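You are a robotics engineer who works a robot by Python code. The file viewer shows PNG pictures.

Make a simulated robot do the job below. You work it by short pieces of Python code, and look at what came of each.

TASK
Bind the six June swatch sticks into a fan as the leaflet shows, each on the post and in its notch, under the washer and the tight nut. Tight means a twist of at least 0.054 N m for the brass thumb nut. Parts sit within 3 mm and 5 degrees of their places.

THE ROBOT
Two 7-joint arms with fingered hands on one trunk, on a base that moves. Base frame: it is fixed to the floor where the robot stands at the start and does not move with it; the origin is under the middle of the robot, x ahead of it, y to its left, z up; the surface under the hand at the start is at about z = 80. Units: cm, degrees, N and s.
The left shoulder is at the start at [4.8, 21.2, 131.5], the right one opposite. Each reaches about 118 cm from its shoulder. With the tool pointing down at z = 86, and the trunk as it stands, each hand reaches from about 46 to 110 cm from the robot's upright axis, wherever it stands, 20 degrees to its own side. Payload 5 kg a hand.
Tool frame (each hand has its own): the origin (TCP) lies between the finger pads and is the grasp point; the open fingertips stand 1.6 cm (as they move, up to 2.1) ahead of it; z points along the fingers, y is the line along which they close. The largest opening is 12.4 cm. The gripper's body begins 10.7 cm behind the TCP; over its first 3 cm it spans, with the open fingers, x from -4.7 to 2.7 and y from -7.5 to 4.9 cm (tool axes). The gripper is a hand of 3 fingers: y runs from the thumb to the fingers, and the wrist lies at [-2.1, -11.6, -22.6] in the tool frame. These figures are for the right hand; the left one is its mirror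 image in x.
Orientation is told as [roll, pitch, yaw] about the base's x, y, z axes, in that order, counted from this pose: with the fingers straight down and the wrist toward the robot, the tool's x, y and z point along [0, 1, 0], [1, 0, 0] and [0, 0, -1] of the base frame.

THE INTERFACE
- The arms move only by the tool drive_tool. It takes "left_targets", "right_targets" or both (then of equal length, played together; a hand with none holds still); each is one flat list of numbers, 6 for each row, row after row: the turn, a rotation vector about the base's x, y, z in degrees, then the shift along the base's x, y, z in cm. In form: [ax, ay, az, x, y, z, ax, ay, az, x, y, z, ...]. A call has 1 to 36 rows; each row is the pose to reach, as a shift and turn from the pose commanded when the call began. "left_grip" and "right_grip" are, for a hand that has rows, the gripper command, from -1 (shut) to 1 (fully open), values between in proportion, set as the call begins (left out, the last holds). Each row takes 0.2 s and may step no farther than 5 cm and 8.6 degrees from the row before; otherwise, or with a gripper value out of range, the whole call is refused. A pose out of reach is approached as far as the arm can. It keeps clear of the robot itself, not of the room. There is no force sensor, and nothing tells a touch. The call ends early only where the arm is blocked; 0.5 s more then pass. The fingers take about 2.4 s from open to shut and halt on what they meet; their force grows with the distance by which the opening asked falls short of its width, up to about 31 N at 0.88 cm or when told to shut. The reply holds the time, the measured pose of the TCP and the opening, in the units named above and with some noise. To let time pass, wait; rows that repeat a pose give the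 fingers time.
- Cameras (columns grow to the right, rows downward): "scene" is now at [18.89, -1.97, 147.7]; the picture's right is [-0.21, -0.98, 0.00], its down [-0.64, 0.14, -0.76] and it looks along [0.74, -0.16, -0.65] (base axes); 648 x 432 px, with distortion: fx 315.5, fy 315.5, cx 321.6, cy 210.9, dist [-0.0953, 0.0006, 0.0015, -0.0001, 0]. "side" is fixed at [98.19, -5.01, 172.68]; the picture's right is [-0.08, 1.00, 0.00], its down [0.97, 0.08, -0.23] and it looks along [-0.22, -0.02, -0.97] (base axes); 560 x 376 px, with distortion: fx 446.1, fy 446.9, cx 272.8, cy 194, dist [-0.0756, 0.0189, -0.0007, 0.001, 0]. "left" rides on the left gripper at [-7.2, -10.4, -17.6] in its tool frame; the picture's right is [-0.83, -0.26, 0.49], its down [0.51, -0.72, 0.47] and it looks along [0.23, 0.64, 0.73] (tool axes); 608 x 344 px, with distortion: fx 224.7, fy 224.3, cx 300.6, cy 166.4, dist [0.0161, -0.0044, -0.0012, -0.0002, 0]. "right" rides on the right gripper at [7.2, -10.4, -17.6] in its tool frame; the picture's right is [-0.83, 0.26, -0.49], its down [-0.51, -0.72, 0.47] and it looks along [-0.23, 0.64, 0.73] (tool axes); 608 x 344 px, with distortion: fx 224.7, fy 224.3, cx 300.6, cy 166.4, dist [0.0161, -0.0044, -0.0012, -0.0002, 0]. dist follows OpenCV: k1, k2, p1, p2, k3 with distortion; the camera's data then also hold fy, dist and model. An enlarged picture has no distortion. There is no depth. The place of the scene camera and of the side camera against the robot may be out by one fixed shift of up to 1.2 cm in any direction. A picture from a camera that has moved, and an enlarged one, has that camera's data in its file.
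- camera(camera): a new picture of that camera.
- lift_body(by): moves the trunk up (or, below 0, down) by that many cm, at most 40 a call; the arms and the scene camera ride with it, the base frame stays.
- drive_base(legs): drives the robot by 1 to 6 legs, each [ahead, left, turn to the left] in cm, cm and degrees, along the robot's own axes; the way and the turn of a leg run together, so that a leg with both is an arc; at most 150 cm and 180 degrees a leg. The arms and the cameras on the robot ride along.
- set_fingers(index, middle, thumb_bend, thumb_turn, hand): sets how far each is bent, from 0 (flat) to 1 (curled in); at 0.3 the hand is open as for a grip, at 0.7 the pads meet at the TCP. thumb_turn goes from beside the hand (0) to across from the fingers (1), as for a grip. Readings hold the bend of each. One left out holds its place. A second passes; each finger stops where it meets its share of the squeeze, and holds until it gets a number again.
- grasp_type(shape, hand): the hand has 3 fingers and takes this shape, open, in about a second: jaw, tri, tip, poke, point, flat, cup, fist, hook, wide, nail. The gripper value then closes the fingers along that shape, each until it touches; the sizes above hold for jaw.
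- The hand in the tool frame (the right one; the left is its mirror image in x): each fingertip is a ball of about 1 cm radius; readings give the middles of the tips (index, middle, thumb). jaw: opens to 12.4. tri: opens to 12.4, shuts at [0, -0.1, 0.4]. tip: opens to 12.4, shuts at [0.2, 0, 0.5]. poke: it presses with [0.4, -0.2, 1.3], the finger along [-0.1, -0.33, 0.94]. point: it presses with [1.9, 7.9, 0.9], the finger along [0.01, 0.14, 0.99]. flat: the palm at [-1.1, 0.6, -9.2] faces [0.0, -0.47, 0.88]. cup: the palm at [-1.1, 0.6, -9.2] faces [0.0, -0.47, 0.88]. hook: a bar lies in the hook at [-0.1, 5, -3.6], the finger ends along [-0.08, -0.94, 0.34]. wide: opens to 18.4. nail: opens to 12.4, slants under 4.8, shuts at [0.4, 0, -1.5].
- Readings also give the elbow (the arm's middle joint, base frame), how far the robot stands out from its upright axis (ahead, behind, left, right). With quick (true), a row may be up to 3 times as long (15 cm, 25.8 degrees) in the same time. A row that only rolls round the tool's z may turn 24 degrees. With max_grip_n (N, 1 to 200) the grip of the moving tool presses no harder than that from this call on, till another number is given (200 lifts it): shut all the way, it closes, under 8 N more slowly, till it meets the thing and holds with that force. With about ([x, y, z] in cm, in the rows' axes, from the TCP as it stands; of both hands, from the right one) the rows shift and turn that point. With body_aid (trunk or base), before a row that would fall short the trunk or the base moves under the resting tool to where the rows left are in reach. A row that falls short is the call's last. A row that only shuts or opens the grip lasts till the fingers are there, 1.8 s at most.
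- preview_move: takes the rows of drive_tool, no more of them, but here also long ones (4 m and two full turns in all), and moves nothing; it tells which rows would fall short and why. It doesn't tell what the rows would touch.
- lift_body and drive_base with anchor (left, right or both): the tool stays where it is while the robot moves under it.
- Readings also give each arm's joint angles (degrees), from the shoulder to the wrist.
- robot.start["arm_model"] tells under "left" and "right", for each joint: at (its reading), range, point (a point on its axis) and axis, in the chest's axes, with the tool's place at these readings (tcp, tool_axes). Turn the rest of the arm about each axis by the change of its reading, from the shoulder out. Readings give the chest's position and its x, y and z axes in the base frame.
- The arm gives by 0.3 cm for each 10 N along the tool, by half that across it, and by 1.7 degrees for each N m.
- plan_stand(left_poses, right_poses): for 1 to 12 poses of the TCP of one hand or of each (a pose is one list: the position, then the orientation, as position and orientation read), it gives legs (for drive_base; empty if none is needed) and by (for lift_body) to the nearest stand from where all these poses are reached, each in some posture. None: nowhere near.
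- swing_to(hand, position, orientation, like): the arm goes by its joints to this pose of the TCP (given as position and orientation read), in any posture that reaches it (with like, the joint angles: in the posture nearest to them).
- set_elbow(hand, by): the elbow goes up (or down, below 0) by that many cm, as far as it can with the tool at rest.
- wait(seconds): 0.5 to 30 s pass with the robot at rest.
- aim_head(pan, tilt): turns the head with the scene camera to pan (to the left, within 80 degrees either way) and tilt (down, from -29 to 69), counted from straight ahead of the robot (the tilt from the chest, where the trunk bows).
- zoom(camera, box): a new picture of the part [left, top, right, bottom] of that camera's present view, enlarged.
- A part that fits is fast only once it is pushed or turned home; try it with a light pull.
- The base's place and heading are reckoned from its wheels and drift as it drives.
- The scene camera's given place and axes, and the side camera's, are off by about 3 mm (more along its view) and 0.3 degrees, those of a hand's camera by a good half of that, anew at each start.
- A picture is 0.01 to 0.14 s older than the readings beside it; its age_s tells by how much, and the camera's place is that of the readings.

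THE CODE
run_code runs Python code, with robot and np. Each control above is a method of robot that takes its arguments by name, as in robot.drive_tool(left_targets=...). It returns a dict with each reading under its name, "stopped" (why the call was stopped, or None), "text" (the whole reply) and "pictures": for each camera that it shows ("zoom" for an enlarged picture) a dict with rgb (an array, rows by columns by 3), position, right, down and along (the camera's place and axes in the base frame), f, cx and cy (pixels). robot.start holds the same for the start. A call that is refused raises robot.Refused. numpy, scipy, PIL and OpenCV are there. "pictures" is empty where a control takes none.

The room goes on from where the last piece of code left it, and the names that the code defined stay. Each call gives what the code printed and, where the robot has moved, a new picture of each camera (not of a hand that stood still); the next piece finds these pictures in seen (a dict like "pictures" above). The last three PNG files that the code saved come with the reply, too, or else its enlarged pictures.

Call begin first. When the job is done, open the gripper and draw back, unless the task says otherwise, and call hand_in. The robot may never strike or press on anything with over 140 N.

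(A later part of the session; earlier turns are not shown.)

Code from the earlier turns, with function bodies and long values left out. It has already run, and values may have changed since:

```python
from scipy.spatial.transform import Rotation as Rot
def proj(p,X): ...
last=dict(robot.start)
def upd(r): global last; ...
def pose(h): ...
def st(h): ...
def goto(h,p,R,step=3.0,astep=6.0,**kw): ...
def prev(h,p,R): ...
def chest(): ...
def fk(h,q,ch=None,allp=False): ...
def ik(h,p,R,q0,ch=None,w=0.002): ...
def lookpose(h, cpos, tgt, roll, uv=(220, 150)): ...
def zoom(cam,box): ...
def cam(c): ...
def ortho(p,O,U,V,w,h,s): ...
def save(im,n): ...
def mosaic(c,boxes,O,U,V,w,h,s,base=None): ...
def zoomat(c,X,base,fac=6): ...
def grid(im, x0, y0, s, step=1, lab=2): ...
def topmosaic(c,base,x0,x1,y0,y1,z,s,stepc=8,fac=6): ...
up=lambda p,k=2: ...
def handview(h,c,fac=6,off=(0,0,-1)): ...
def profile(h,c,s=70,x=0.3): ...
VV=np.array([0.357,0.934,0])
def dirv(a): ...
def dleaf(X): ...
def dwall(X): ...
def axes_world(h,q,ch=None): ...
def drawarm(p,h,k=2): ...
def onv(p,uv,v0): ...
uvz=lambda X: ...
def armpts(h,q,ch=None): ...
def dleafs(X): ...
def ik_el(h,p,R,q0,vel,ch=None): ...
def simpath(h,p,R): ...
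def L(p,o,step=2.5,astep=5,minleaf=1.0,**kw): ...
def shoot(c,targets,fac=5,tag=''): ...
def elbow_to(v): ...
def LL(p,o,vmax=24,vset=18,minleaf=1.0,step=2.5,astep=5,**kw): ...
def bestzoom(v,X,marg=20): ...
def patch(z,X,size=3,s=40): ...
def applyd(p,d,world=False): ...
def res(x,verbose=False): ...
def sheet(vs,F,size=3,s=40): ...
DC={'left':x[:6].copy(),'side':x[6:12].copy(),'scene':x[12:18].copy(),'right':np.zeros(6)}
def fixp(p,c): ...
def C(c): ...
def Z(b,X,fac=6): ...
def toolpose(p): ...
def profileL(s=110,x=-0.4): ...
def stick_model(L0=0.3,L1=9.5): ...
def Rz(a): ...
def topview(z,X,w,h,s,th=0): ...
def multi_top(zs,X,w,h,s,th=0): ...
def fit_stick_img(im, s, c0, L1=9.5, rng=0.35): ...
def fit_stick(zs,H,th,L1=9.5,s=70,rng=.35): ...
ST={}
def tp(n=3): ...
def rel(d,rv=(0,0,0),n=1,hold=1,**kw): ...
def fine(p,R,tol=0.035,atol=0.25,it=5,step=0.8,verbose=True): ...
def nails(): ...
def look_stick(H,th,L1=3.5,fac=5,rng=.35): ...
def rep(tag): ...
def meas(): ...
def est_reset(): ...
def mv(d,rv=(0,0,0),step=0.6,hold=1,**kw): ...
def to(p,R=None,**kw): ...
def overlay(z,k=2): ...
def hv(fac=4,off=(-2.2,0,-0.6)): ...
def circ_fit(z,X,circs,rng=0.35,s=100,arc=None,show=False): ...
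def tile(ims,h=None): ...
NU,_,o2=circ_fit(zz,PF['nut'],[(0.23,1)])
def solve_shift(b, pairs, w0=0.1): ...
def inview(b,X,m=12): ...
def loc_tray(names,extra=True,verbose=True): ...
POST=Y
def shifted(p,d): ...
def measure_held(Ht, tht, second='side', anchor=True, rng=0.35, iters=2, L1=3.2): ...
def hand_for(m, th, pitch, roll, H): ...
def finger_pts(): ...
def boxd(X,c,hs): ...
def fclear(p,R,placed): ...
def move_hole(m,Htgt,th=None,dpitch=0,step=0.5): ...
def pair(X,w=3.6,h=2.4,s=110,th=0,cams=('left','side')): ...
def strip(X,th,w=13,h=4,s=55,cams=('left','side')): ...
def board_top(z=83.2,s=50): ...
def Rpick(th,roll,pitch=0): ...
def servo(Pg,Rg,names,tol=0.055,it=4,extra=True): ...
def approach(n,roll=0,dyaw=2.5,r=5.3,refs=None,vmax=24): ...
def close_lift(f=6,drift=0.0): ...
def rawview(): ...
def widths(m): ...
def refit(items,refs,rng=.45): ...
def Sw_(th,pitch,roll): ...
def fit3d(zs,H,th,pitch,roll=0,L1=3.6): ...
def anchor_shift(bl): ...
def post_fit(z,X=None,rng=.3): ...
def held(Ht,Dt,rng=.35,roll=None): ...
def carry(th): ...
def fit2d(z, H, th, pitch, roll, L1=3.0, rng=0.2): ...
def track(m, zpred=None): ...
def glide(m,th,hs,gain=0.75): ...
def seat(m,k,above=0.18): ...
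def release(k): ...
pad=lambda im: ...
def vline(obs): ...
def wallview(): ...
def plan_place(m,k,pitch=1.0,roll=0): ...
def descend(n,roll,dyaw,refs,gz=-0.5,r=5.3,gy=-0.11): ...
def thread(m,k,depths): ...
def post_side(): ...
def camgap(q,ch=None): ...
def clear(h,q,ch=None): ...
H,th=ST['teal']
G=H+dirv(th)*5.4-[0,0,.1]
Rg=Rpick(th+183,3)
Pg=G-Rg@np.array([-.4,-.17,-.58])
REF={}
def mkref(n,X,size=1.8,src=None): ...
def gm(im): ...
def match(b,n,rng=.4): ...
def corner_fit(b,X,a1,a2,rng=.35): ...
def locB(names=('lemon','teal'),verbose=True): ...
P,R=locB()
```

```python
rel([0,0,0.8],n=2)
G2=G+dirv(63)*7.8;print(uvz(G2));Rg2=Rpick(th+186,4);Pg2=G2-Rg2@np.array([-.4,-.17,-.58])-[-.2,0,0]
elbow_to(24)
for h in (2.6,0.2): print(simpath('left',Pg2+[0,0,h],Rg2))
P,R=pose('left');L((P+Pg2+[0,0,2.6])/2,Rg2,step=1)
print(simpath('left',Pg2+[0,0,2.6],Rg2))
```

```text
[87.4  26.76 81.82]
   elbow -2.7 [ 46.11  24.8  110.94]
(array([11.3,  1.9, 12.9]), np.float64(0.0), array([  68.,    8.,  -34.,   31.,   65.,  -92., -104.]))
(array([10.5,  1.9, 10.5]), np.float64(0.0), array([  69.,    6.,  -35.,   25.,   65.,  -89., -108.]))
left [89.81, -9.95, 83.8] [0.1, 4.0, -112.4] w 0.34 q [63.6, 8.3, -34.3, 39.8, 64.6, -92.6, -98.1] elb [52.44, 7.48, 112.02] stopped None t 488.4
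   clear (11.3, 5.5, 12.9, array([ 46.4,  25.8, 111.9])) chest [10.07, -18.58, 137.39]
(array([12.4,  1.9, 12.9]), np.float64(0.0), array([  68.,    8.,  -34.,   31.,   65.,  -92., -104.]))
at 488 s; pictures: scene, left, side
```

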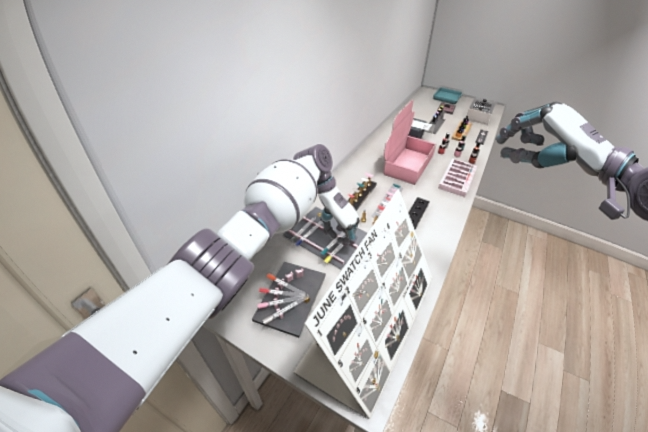

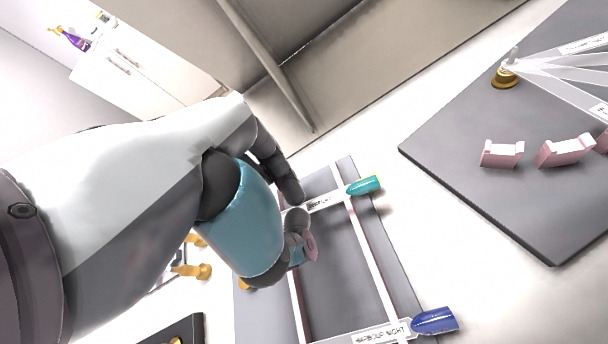

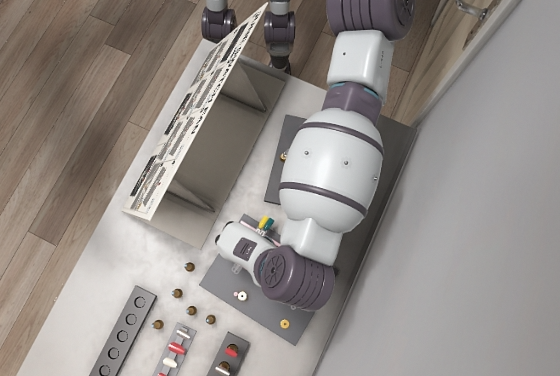

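```python
L(Pg2+[0,0,2.4],Rg2,step=1);L(Pg2+[0,0,0.9],Rg2,step=0.5)
P,R=locB(('lemon',));print(P-Pg2);a=overlay(hv(3))
rel([0,0,Pg2[2]+0.1-P[2]],n=4,hold=2);P,R=locB(('lemon',));print(P-Pg2,clear('left',last['left_joint angles']))
r=upd(robot.drive_tool(left_targets=[0]*6,left_grip=-0.84));upd(robot.wait(seconds=0.6));print(last['left_width'])
rel([0,0,1.2],n=4);rel(np.array([0,0,2.5])-VV*2.5,n=3);save(np.vstack([a,overlay(hv(3))]),'a.png')
```

```text
left [91.62, -6.44, 83.53] [0.0, 4.4, -113.0] w 0.34 q [67.4, 7.9, -34.2, 30.9, 64.3, -91.9, -104.5] elb [54.2, 7.18, 114.83] stopped None t 489.6
   clear (12.3, 2.0, 12.7, array([ 48. ,  26. , 114.6])) chest [10.06, -18.6, 137.39]
left [91.91, -6.6, 82.34] [-0.1, 3.7, -112.4] w 0.34 q [68.8, 6.4, -33.9, 25.1, 64.4, -90.2, -107.3] elb [54.89, 5.98, 115.77] stopped None t 490.5
   clear (11.6, 1.7, 11.3, array([ 49. ,  25.1, 115.6])) chest [10.06, -18.59, 137.4]
Traceback (most recent call last):
  File "code105", line 3, in <module>
    P,R=locB(('lemon',));print(P-Pg2);a=overlay(hv(3))
        ~~~~^^^^^^^^^^^^
  File "code101", line 9, in locB
    d,rs,sd=solve_shift(b,pairs);P,R=toolpose(b);save(tile(ims,150),'loc.png')
                                                      ~~~~^^^^^^^^^
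  File "code35", line 20, in tile
    h=h or max(i.shape[0] for i in ims);return np.hstack([cv2.resize(i,(int(i.shape[1]*h/i.shape[0]),h)) for i in ims])
                                               ~~~~~~~~~^^^^^^^^^^^^^^^^^^^^^^^^^^^^^^^^^^^^^^^^^^^^^^^^^^^^^^^^^^^^^^^
ValueError: need at least one array to concatenate
at 491 s; pictures: scene, left, side
```

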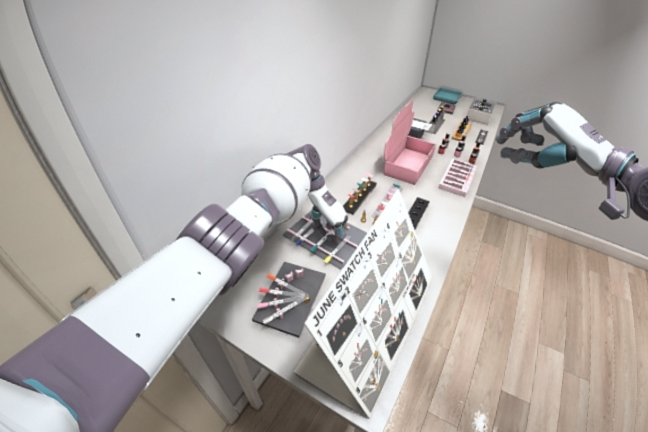

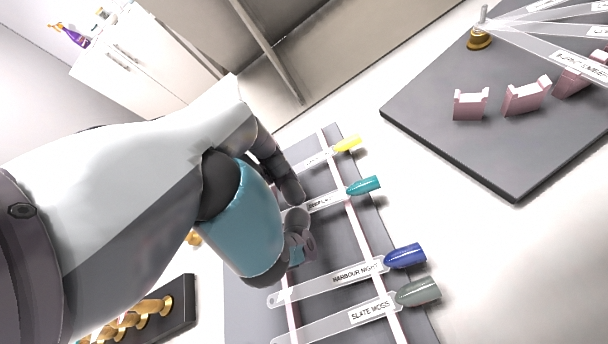

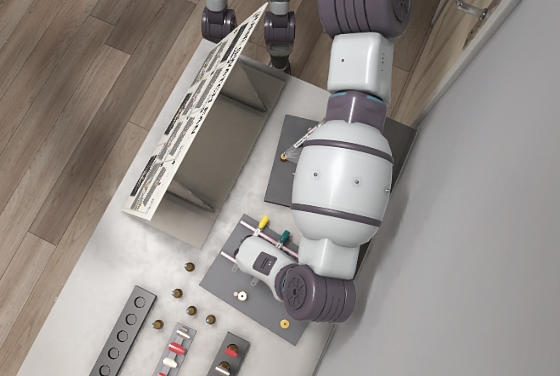

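```python
P,R=meas();print(P-Pg2)
rel(np.array([0,0,Pg2[2]+0.15-P[2]])-VV*0.15,n=4,hold=2);print(meas()[0]-Pg2,clear('left',last['left_joint angles']));a=overlay(hv(3))
r=upd(robot.drive_tool(left_targets=[0]*6,left_grip=-0.84));upd(robot.wait(seconds=0.6));print(last['left_width'])
rel([0,0,1.2],n=4);rel(np.array([0,0,2.5])-VV*2.5,n=3);save(np.vstack([a,overlay(hv(3))]),'a.png')
```

```text
[ 0.2  -0.15  1.11]
[ 0.18 -0.32  0.1 ] (11.2, 1.9, 10.3, array([ 49.7,  24.4, 116.2]))
1.04
at 496 s; pictures: scene, left, side, a.png
```

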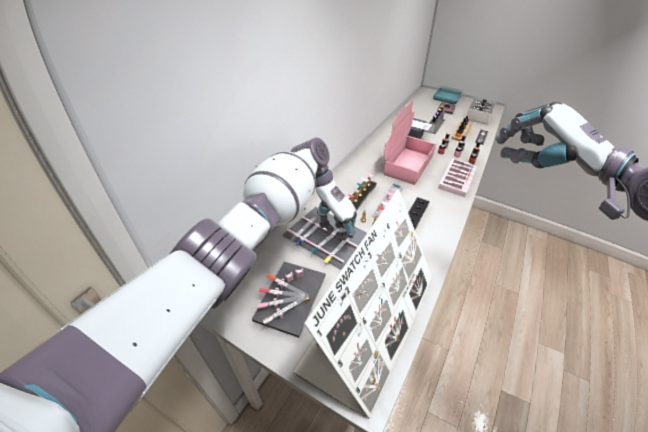

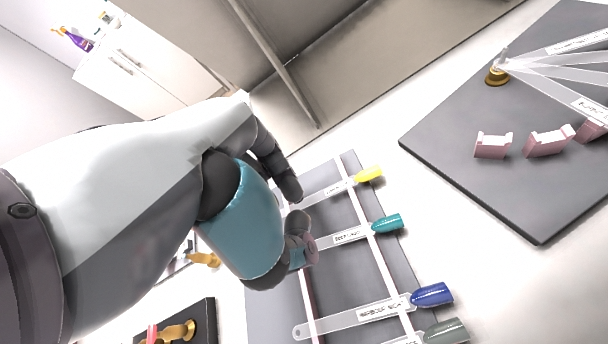

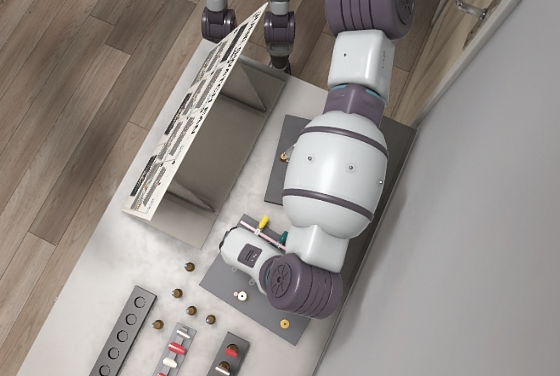

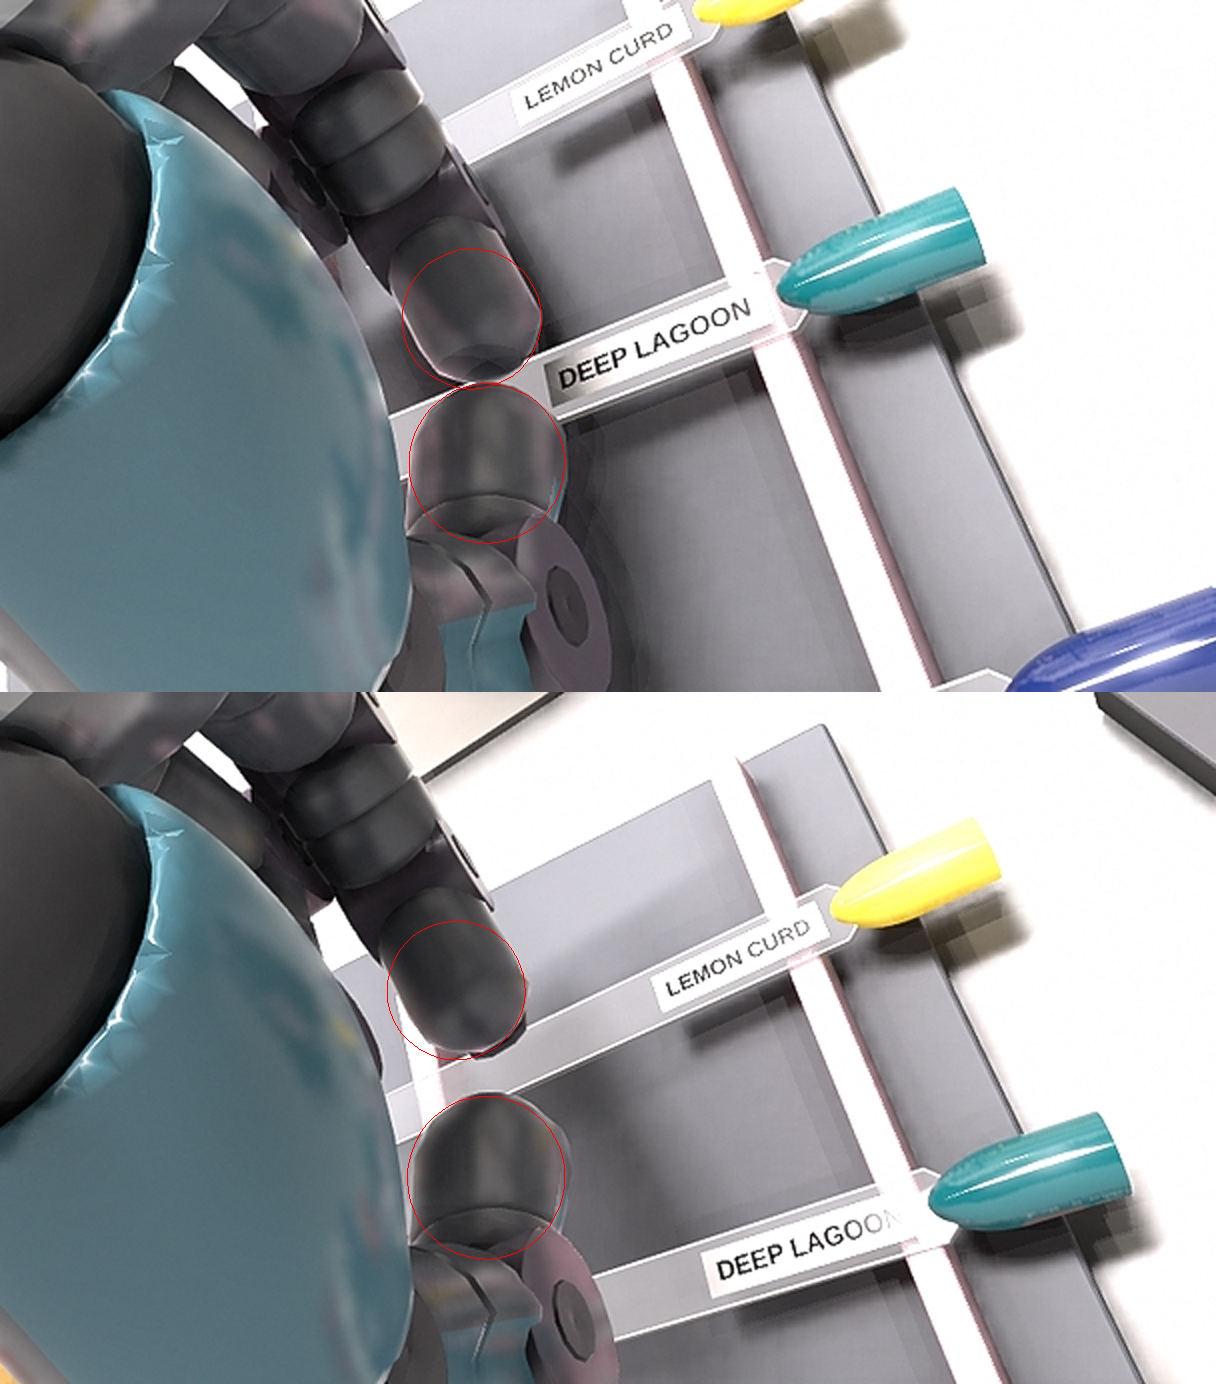

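```python
LL([89,-10,89],[0,0,-75],vmax=29,vset=23);LL([89,-6,90],[0,0,-20],vmax=25,vset=20)
r=upd(robot.drive_base(legs=[[-9.3,3.6,0]],anchor='left'));st('left');print(r['stopped'],last['robot x, y, heading'],clear('left',last['left_joint angles']))
r=upd(robot.lift_body(by=-4,anchor='left'));print(last['chest position'])
LL([91,-3,89],[0,0,25],vmax=25,vset=20);LL([92.5,-3,86.5],[0,0,58],vmax=26,vset=22)
refit({'teal':(G2-dirv(146)*5.4+[0,0,.1]+[0,-.2,0],146)},['harb','lemon','slate'],rng=.7)
```

```text
left [89.07, -9.94, 88.84] [-0.1, -0.2, -75.1] w 1.04 q [51.3, 14.1, -24.5, 67.6, 58.4, -82.6, -56.9] elb [45.83, 12.61, 104.86] stopped None t 498.8
   clear (15.6, 4.3, 6.9, array([ 38.3,  28.4, 104.7])) chest [10.07, -18.6, 137.39]
   elbow -2.4 [ 39.56  23.28 102.73]
   elbow -1.6 [ 36.73  22.48 100.34]
   elbow -1.5 [33.75 22.31 98.49]
left [88.78, -6.22, 90.04] [-0.1, 0.0, -19.8] w 1.04 q [39.1, 12.4, -17.6, 88.0, 22.0, -76.2, -1.6] elb [38.55, 11.79, 98.17] stopped None t 505.7
   clear (8.0, 9.0, 7.1, array([31.7, 24.8, 98.2])) chest [10.04, -18.53, 137.41]
left [88.8, -6.17, 89.91] [0.0, -0.1, -20.2] w 1.04 q [50.4, 6.8, -19.5, 68.2, 21.2, -69.0, -4.3] elb [36.85, 10.58, 103.9] stopped None t 508.8
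None [1.48, -14.9, -0.1] (7.7, 10.0, 8.5, array([ 30.4,  23. , 103.7]))
[3.46, -14.97, 133.77]
   elbow -1.9 [32.37 21.4  97.73]
left [90.99, -3.01, 89.13] [-0.1, 0.1, 25.0] w 1.04 q [59.8, 7.8, -27.6, 73.6, -2.4, -84.1, 47.0] elb [40.37, 10.96, 100.47] stopped None t 514.9
   clear (6.4, 12.1, 7.0, array([ 33.7,  24.6, 100.2])) chest [3.62, -14.93, 133.61]
left [92.43, -3.0, 86.46] [-0.1, 0.0, 57.9] w 1.04 q [65.1, -1.1, -24.9, 56.8, -18.5, -93.2, 74.9] elb [43.38, 3.8, 103.44] stopped None t 517.5
   clear (3.1, 16.9, 11.1, array([ 39.1,  18.9, 103.5])) chest [3.65, -14.96, 133.61]
  shift [0.07 0.35 0.13] [0.107, 0.069, 0.023, 0.006, 0.024] [0.01 0.01 0.03]
teal [95.85 -9.43 81.92] 148.4 [ 0.18 -0.    0.  ] 99
at 517 s; pictures: scene, right, left, side, loc.png, b.png
```

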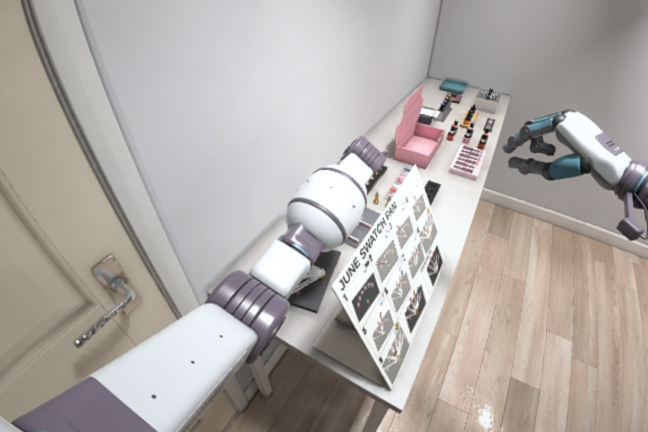

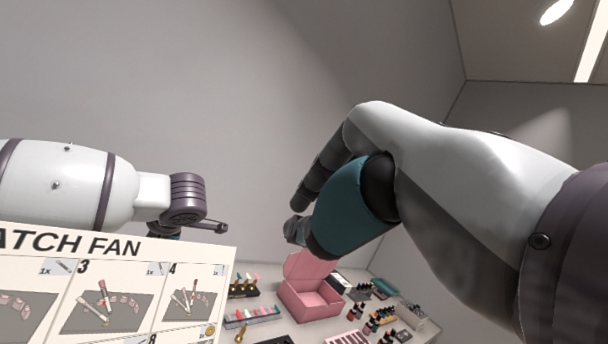

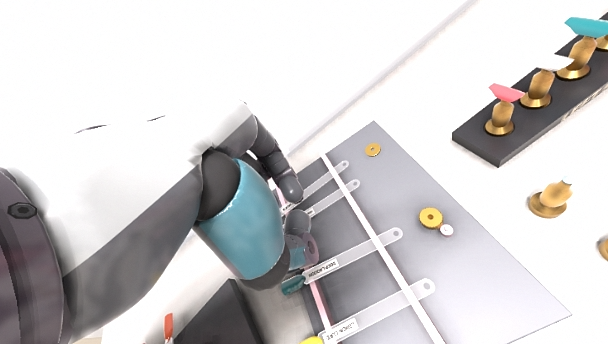

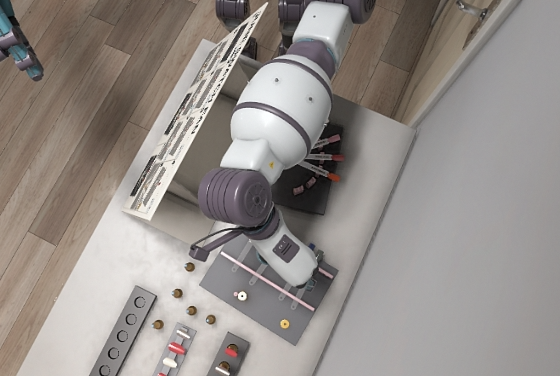

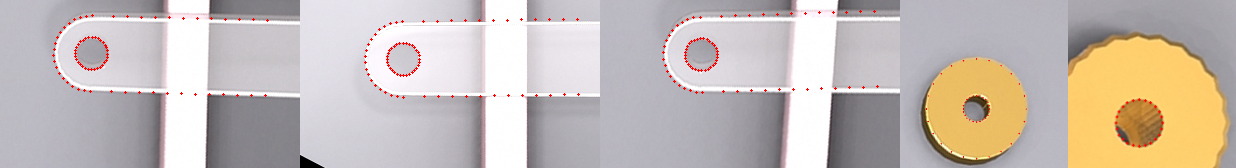

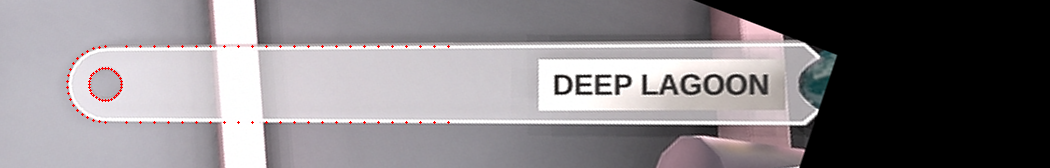

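```python
import inspect
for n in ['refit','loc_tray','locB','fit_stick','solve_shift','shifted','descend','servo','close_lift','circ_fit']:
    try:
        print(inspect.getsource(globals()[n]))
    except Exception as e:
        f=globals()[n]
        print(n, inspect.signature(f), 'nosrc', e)
print(ST)
```

```text
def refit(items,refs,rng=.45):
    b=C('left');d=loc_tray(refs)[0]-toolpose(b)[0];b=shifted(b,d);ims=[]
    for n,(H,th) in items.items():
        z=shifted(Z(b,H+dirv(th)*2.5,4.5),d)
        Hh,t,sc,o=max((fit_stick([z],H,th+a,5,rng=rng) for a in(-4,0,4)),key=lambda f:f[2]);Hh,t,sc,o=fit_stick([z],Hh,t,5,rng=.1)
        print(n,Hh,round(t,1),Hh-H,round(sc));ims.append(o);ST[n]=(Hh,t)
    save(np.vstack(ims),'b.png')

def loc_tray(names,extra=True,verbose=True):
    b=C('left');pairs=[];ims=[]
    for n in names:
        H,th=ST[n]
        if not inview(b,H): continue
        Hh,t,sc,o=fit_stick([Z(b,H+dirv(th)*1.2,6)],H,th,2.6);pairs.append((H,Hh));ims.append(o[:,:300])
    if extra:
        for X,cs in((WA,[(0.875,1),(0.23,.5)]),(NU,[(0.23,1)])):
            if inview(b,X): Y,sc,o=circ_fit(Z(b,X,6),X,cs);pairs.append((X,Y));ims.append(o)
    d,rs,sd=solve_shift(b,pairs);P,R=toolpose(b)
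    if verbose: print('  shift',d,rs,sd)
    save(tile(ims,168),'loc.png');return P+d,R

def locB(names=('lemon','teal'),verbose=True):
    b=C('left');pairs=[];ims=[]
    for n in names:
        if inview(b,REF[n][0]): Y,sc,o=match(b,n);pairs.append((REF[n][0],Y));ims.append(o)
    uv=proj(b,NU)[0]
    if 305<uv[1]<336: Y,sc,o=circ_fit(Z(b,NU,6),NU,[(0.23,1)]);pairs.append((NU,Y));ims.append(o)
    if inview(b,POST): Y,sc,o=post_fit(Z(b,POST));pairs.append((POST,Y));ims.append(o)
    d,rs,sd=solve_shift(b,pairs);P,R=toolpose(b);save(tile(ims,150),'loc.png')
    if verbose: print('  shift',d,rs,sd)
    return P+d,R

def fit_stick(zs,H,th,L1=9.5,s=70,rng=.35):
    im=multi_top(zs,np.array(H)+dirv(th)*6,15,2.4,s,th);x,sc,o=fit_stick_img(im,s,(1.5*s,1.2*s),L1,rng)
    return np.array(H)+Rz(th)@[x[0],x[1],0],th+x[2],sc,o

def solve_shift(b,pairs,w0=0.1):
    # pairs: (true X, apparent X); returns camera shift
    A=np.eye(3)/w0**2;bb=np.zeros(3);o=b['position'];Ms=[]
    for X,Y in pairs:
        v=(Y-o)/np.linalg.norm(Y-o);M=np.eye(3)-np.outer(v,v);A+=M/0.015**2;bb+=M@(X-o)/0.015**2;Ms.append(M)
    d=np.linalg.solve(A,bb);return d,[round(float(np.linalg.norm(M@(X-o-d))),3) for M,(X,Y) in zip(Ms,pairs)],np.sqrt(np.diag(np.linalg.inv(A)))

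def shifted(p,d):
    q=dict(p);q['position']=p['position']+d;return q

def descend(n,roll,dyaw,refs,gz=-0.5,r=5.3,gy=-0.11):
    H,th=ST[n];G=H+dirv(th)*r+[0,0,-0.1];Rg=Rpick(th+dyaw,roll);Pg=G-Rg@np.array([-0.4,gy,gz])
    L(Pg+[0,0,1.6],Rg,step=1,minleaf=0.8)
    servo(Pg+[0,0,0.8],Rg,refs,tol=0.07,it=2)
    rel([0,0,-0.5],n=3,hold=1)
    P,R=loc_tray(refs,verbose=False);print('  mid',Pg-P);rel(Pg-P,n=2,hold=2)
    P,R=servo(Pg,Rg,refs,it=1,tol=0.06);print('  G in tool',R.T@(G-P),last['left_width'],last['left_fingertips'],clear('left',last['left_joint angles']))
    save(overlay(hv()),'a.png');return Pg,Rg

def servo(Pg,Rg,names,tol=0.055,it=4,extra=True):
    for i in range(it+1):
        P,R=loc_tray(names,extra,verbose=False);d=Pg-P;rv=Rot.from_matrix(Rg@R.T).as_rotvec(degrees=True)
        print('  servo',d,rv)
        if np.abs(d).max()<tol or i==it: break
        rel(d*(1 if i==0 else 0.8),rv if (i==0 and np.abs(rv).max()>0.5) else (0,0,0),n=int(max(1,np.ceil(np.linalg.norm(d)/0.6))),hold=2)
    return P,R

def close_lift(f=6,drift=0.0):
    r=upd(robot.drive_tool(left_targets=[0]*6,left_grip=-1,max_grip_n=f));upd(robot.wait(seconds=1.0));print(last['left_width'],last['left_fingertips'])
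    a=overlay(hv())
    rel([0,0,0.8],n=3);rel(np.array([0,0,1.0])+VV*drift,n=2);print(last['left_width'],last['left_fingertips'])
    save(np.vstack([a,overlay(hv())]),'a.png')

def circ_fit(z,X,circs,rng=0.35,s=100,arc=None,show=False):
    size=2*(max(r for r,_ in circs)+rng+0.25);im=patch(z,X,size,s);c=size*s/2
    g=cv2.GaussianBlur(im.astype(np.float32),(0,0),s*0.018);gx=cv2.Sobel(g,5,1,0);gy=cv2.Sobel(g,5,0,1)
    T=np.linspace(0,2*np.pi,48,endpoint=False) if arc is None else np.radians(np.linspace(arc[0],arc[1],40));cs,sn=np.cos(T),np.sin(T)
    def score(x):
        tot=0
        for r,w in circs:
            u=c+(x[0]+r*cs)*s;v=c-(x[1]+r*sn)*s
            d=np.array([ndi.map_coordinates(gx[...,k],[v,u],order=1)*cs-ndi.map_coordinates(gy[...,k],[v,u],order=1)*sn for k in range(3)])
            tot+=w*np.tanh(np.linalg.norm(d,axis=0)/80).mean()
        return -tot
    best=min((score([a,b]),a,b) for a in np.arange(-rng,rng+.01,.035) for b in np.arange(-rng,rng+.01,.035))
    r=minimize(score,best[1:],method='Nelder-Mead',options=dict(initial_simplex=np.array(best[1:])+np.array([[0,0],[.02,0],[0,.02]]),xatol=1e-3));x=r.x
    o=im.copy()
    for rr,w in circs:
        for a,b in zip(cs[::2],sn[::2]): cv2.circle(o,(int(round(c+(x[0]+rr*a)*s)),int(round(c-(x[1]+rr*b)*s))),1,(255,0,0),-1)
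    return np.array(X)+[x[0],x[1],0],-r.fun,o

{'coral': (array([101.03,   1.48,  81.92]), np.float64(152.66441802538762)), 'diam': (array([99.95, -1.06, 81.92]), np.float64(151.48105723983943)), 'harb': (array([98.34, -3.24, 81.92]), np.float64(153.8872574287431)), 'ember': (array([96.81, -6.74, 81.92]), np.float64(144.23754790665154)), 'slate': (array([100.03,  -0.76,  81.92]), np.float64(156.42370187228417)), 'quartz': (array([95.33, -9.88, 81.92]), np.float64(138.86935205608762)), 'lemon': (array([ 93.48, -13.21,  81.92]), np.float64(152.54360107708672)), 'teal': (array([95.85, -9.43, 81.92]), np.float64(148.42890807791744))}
at 517 s; pictures: none, as the robot has not moved
```

```python
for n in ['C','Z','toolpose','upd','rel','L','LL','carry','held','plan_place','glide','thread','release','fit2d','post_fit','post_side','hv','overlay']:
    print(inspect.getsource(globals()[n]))
P,R=loc_tray(['lemon','slate','harb','teal'])
print(P,toolpose(C('left'))[0])
save(hv(),'a.png')
```

```text
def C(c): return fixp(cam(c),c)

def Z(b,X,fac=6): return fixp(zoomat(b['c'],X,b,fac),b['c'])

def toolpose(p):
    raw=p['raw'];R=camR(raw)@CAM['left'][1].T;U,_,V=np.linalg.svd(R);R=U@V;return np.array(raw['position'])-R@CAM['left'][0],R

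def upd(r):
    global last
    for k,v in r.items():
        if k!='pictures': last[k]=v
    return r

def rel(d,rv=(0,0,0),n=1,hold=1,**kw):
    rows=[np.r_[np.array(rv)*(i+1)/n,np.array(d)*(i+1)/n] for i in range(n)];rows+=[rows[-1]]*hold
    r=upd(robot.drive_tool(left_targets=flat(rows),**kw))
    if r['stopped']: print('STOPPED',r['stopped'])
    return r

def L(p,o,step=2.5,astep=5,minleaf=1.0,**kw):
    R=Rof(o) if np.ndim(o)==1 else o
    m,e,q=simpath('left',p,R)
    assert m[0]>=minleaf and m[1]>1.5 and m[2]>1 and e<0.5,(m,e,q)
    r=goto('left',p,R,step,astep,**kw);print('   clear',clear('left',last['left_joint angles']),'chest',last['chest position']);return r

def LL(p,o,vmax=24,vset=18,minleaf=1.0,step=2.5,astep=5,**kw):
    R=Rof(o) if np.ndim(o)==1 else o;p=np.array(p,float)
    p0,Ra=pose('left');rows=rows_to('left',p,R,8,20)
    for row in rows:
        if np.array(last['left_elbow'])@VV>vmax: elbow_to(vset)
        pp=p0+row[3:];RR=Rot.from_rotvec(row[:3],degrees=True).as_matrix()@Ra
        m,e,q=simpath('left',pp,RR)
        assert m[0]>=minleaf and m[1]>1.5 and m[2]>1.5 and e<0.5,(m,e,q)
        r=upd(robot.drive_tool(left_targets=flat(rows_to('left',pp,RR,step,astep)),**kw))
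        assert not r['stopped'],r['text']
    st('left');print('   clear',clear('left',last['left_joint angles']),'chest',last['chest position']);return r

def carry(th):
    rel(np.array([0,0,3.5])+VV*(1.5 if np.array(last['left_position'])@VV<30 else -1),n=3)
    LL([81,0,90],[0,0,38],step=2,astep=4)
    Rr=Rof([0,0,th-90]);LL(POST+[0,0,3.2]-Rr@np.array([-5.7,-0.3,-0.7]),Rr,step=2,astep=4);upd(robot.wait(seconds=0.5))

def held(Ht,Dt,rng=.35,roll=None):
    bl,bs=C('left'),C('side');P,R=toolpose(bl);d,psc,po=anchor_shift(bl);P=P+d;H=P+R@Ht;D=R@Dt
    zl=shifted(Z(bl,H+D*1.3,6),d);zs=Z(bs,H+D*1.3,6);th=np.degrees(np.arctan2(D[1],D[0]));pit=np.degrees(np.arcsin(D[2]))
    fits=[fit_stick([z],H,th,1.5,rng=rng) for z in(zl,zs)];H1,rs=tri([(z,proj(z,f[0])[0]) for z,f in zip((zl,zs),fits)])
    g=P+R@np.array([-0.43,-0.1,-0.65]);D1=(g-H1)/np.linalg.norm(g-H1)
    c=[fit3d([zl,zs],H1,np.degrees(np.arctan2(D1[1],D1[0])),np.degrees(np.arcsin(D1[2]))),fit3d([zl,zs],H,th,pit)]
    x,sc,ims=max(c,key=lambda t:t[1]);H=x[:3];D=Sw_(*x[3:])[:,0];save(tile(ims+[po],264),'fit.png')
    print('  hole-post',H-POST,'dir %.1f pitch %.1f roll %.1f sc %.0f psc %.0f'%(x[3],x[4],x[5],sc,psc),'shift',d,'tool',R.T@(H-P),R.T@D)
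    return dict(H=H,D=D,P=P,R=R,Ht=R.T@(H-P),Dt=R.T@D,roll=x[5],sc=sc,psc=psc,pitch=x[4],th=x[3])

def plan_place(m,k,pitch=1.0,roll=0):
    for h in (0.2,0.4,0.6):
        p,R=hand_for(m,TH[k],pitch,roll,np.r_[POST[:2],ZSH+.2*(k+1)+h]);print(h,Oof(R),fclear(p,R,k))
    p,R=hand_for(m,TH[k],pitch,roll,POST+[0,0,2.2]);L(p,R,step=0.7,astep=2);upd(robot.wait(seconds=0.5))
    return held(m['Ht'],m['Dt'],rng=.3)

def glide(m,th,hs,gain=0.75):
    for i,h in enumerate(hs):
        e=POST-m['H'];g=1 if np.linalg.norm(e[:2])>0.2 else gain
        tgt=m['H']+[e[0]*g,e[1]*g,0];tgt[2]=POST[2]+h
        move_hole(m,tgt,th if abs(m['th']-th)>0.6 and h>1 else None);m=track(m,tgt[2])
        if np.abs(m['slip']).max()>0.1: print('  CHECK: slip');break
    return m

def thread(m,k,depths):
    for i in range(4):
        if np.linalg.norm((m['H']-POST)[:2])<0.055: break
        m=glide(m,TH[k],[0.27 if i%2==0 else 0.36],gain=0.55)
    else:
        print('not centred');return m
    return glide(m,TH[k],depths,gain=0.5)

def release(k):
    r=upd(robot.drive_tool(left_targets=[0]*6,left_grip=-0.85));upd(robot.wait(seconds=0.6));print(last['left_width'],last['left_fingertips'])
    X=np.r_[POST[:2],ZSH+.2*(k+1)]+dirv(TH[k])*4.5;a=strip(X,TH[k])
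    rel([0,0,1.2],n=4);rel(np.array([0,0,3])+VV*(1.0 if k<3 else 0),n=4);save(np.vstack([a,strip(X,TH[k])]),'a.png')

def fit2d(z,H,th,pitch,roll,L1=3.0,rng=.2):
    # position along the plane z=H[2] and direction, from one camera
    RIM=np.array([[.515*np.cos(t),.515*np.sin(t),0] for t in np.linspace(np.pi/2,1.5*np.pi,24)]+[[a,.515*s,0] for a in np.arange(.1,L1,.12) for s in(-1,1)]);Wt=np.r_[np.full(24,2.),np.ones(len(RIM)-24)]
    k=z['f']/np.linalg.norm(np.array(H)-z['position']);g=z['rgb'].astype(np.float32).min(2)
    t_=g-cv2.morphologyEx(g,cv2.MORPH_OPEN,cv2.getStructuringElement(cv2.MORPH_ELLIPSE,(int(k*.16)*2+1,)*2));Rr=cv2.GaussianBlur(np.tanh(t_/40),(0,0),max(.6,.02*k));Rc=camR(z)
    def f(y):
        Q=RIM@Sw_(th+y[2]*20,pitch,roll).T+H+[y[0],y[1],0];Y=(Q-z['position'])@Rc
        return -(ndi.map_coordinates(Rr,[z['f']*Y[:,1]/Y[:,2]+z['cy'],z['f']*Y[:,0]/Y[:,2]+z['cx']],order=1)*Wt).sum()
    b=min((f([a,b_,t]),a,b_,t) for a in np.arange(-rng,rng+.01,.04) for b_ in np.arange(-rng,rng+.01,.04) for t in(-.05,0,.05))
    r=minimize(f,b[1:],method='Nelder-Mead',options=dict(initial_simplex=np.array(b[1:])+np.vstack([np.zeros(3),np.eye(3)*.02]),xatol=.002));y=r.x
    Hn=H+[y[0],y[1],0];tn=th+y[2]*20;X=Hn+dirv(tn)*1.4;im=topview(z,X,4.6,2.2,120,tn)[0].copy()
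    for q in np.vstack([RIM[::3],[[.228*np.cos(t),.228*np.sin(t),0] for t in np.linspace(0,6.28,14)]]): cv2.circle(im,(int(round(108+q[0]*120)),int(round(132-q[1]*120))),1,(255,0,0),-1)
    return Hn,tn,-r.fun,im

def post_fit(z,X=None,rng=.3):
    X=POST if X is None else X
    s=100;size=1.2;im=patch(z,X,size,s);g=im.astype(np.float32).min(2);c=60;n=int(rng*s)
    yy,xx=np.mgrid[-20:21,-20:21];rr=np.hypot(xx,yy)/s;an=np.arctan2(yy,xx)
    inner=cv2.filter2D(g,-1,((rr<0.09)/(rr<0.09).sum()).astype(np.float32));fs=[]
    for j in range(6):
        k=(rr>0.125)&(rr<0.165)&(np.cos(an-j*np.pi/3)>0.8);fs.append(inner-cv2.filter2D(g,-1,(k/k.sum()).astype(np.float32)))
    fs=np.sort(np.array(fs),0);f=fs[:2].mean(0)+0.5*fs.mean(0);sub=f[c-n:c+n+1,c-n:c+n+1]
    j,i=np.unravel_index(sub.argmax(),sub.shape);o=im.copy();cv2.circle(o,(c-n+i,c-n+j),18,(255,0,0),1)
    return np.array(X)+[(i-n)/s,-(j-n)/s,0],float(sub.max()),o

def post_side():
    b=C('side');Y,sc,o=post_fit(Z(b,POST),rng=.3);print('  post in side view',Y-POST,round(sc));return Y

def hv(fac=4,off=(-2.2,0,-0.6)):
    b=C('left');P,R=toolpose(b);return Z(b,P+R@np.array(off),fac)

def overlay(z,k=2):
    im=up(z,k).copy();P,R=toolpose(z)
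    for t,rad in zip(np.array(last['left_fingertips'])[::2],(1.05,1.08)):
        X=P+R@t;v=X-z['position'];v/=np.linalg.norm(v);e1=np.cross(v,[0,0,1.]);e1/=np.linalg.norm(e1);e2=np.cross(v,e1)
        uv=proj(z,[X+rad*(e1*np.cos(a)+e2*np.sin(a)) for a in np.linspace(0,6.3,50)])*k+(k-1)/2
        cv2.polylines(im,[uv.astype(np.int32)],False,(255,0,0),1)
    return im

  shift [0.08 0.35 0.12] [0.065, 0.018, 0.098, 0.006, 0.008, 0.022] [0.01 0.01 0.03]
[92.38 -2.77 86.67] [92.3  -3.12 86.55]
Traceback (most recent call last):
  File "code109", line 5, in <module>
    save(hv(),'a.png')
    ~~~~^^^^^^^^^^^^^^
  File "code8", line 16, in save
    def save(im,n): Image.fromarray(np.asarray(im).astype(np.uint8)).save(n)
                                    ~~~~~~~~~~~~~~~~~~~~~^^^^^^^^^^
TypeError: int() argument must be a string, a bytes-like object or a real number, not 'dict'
at 517 s; pictures: loc.png
```

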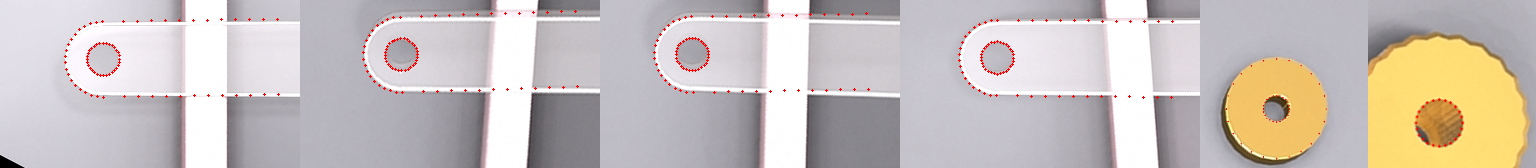

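```python
save(overlay(hv()),'a.png');save(up(C('left'),2),'b.png')
```

```text
at 517 s; pictures: a.png, b.png
```

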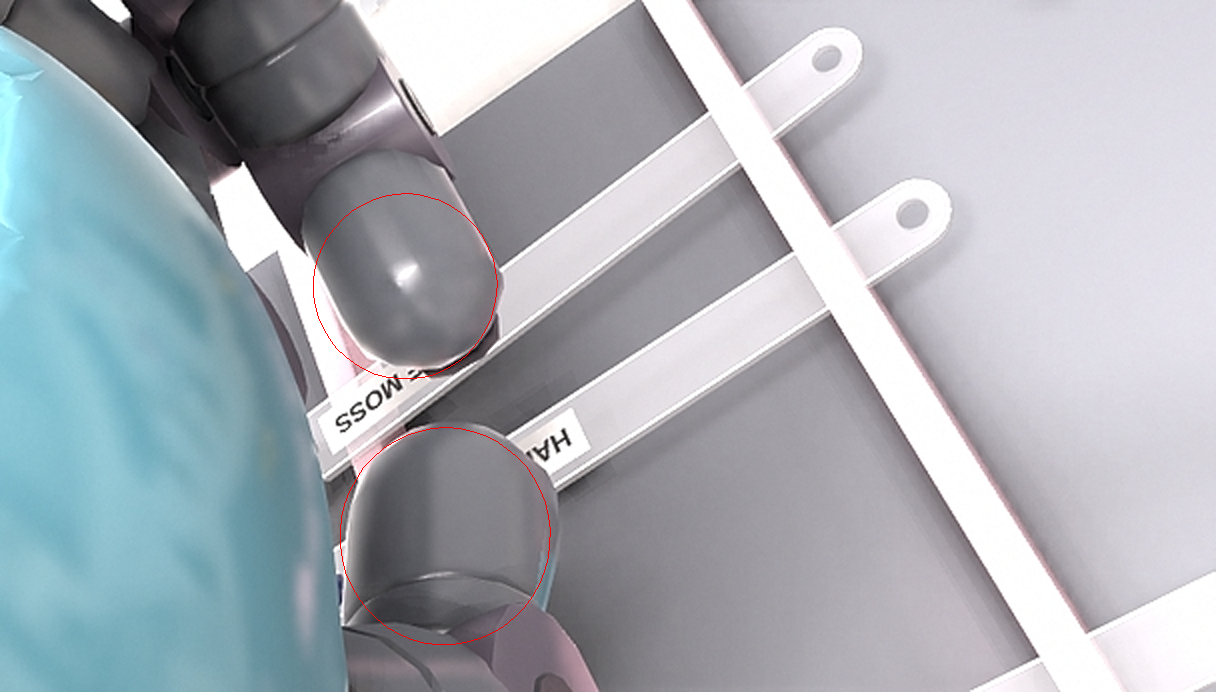

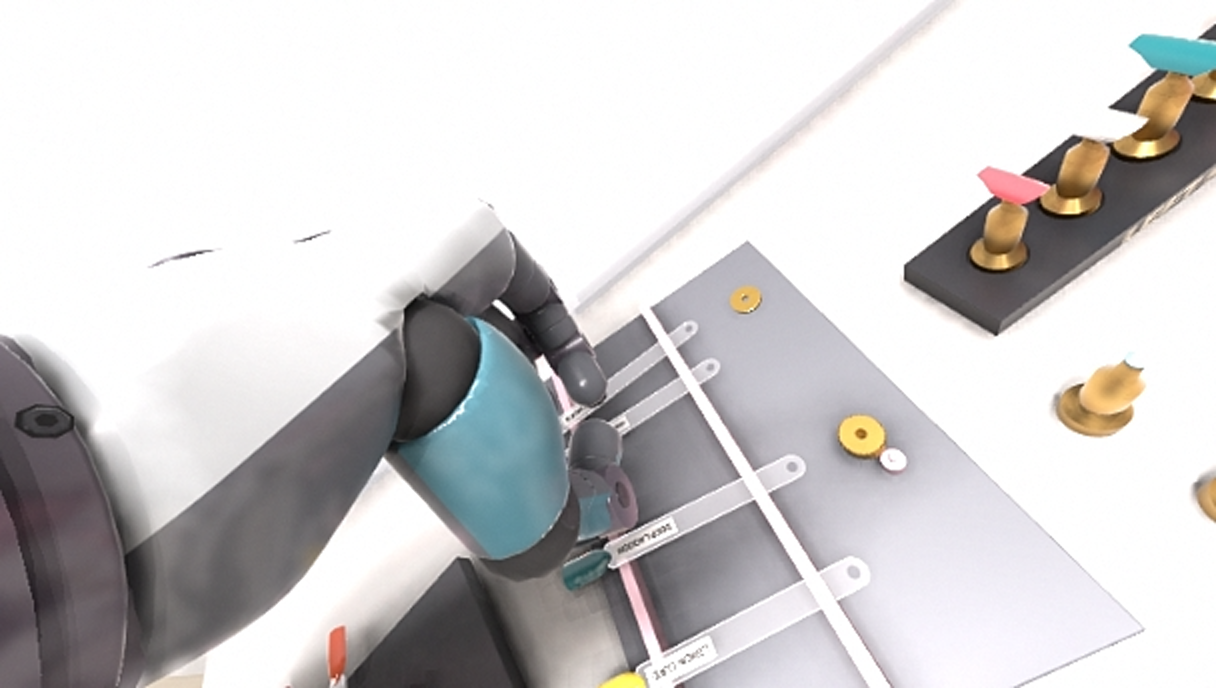

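```python
ODO=np.array([0.07,0.3,0.0])
def fixp(p,c):
    if c!='side':
        p=dict(p);p['position']=np.array(p['position'],float)+ODO
    q=applyd(p,DC[c],c in('side','scene'));q['raw']=p;q['c']=c;return q
def upd(r):
    global last
    for k,v in r.items():
        if k=='pictures': continue
        if k in('left_position','right_position','left_elbow','right_elbow','chest position'): v=list(np.round(np.array(v,float)+ODO,2))
        last[k]=v
    return r
print([k for k in last])
upd(robot.wait(seconds=0.5));st('left')
print(fk('left',np.array(last['left_joint angles']))[0])
P,R=loc_tray(['lemon','slate','teal'])
refit({'harb':ST['harb'],'teal':ST['teal'],'slate':ST['slate'],'lemon':ST['lemon']},[])
```

```text
['stopped', 'text', 't', 'left_position', 'left_orientation', 'left_width', 'left_shape', 'left_bend', 'left_fingertips', 'left_joint angles', 'left_elbow', 'right_position', 'right_orientation', 'right_width', 'right_shape', 'right_bend', 'right_fingertips', 'right_joint angles', 'right_elbow', 'trunk travel left (down, up)', 'robot x, y, heading', 'stands out', 'chest position', 'chest axes', 'head pan, tilt', 'pictures', 'arm_model', "right joints allow a turn about the tool's z of", "left joints allow a turn about the tool's z of"]
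left [np.float64(92.5), np.float64(-2.69), np.float64(86.48)] [0.0, 0.0, 57.9] w 1.04 q [65.1, -1.1, -24.9, 56.8, -18.5, -93.2, 74.9] elb [np.float64(43.45), np.float64(4.1), np.float64(103.44)] stopped None t 518.0
[92.56 -2.67 86.5 ]
  shift [-0.    0.07  0.07] [0.042, 0.011, 0.02, 0.018, 0.006] [0.01 0.01 0.03]
  shift [-0.    0.07  0.08] [0.009, 0.008] [0.02 0.02 0.05]
harb [98.45 -3.3  81.92] 152.4 [ 0.11 -0.06  0.  ] 99
teal [95.87 -9.42 81.92] 148.5 [0.02 0.   0.  ] 99
slate [100.04  -0.74  81.92] 156.3 [0.01 0.02 0.  ] 98
lemon [ 93.44 -13.17  81.92] 152.8 [-0.03  0.04  0.  ] 95
at 518 s; pictures: scene, side, loc.png, b.png
```

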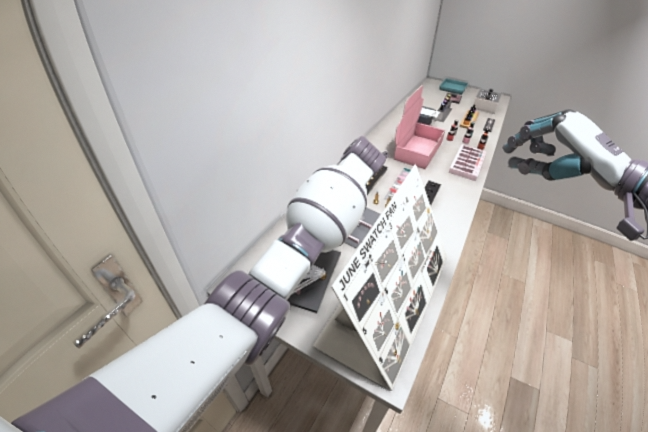

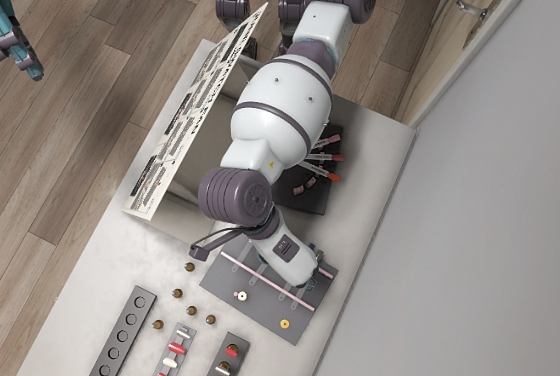

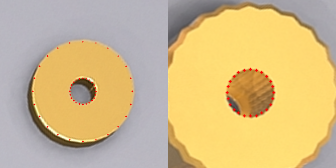

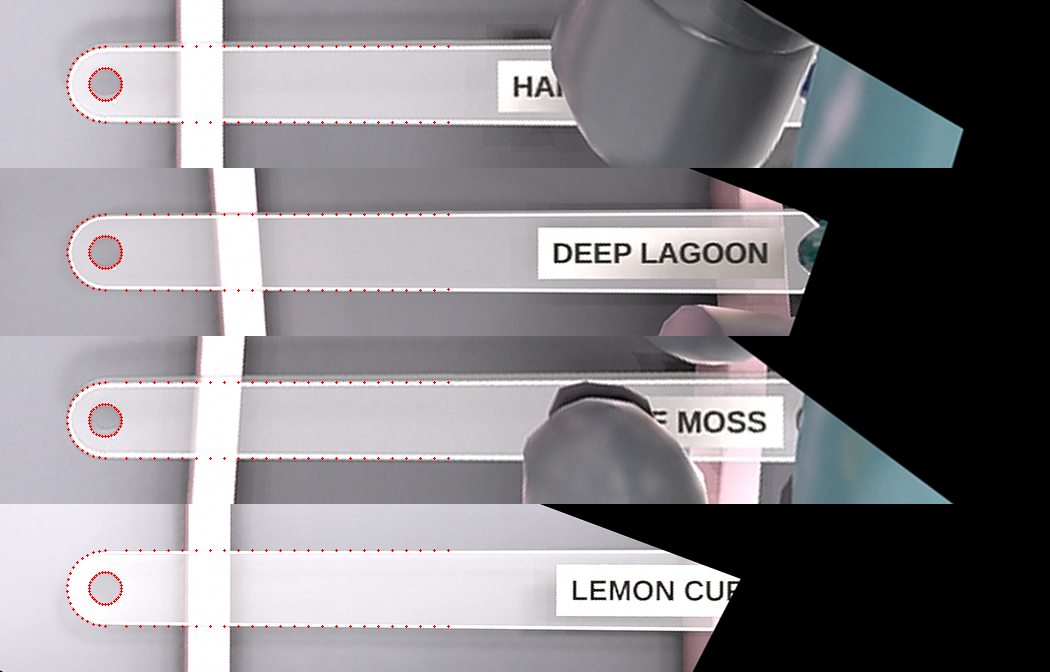

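```python
rel([0,0,0],left_grip=-0.87);print(last['left_width'],uvz(np.array(last['left_elbow'])))
H,th=ST['teal'];G=H+dirv(th)*5.3
L(G+[0,0,4.0],Rpick(th+3.5,0),step=1.5,minleaf=0.8)
Pg,Rg=descend('teal',0,3.5,['lemon','slate','harb'],gz=-0.56,r=5.3,gy=-0.1)
```

```text
0.95 [ 39.12  19.34 103.44]
Traceback (most recent call last):
  File "code112", line 3, in <module>
    L(G+[0,0,4.0],Rpick(th+3.5,0),step=1.5,minleaf=0.8)
    ~^^^^^^^^^^^^^^^^^^^^^^^^^^^^^^^^^^^^^^^^^^^^^^^^^^
  File "code18", line 14, in L
    assert m[0]>=minleaf and m[1]>1.5 and m[2]>1 and e<0.5,(m,e,q)
           ^^^^^^^^^^^^^^^^^^^^^^^^^^^^^^^^^^^^^^^^^^^^^^^
AssertionError: (array([ 0.2, 18.5, 11.1]), np.float64(0.0), array([ 65.,  -5., -26.,  54., -21., -96.,  80.]))
at 519 s; pictures: scene, side
```

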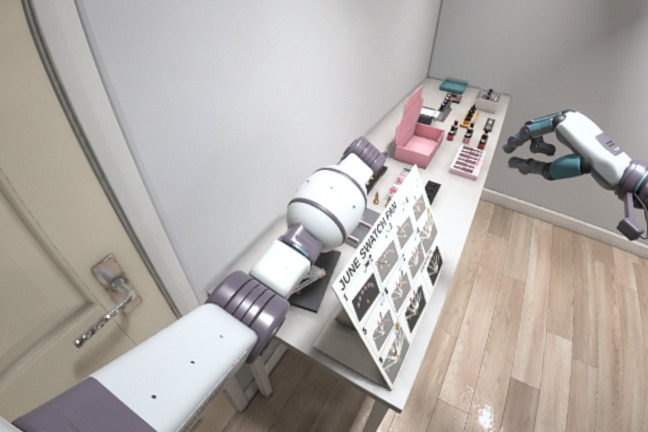

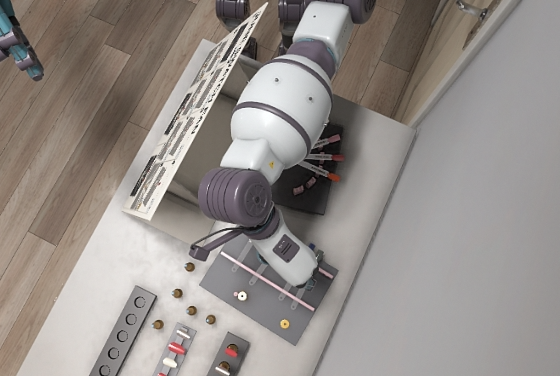

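```python
elbow_to(23.5)
print(simpath('left',G+[0,0,0.5],Rpick(th+3.5,0)))
L(G+[0,0,4.0],Rpick(th+3.5,0),step=1.5,minleaf=0.8)
Pg,Rg=descend('teal',0,3.5,['lemon','slate','harb'],gz=-0.56,r=5.3,gy=-0.1)
```

```text
elbow 1.9 [ 39.44  23.6  105.36]
(array([ 0.9, 14.9, 10.1]), np.float64(0.0), array([ 68.,   0., -39.,  51.,  -8., -94.,  89.]))
left [np.float64(91.46), np.float64(-6.58), np.float64(86.03)] [-0.2, -0.1, 62.1] w 0.94 q [68.8, 0.9, -38.3, 54.7, -7.6, -97.6, 87.2] elb [np.float64(45.05), np.float64(4.55), np.float64(105.19)] stopped None t 520.6
   clear (1.2, 16.1, 12.4, array([ 40.3,  20.6, 105.5])) chest [np.float64(3.75), np.float64(-14.72), np.float64(133.58)]
left [np.float64(90.99), np.float64(-6.42), np.float64(82.71)] [0.2, 0.3, 61.9] w 0.94 q [67.6, 0.4, -38.2, 52.3, -8.1, -95.0, 87.9] elb [np.float64(44.5), np.float64(4.56), np.float64(104.84)] stopped None t 521.9
   clear (0.9, 16.7, 10.3, array([ 39.8,  20. , 104.7])) chest [np.float64(3.76), np.float64(-14.69), np.float64(133.58)]
  servo [ 0.25  0.14 -0.73] [ 0.1  -0.32 -0.04]
  servo [ 0.03 -0.03 -0.05] [ 0.15 -0.37 -0.09]
  mid [ 0.05  0.03 -0.37]
  servo [ 0.05 -0.12 -0.06] [ 0.18 -0.42  0.09]
  servo [-0.04  0.03  0.06] [ 0.11 -0.29  0.02]
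  G in tool [-0.35 -0.1  -0.62] 0.94 [[-0.5, 1.43, -1.47], [1.22, -0.56, -5.73], [-0.29, -1.57, -1.64]] (1.8, 16.7, 9.3, array([ 40. ,  20. , 104.8]))
at 526 s; pictures: scene, left, side, loc.png, a.png
```

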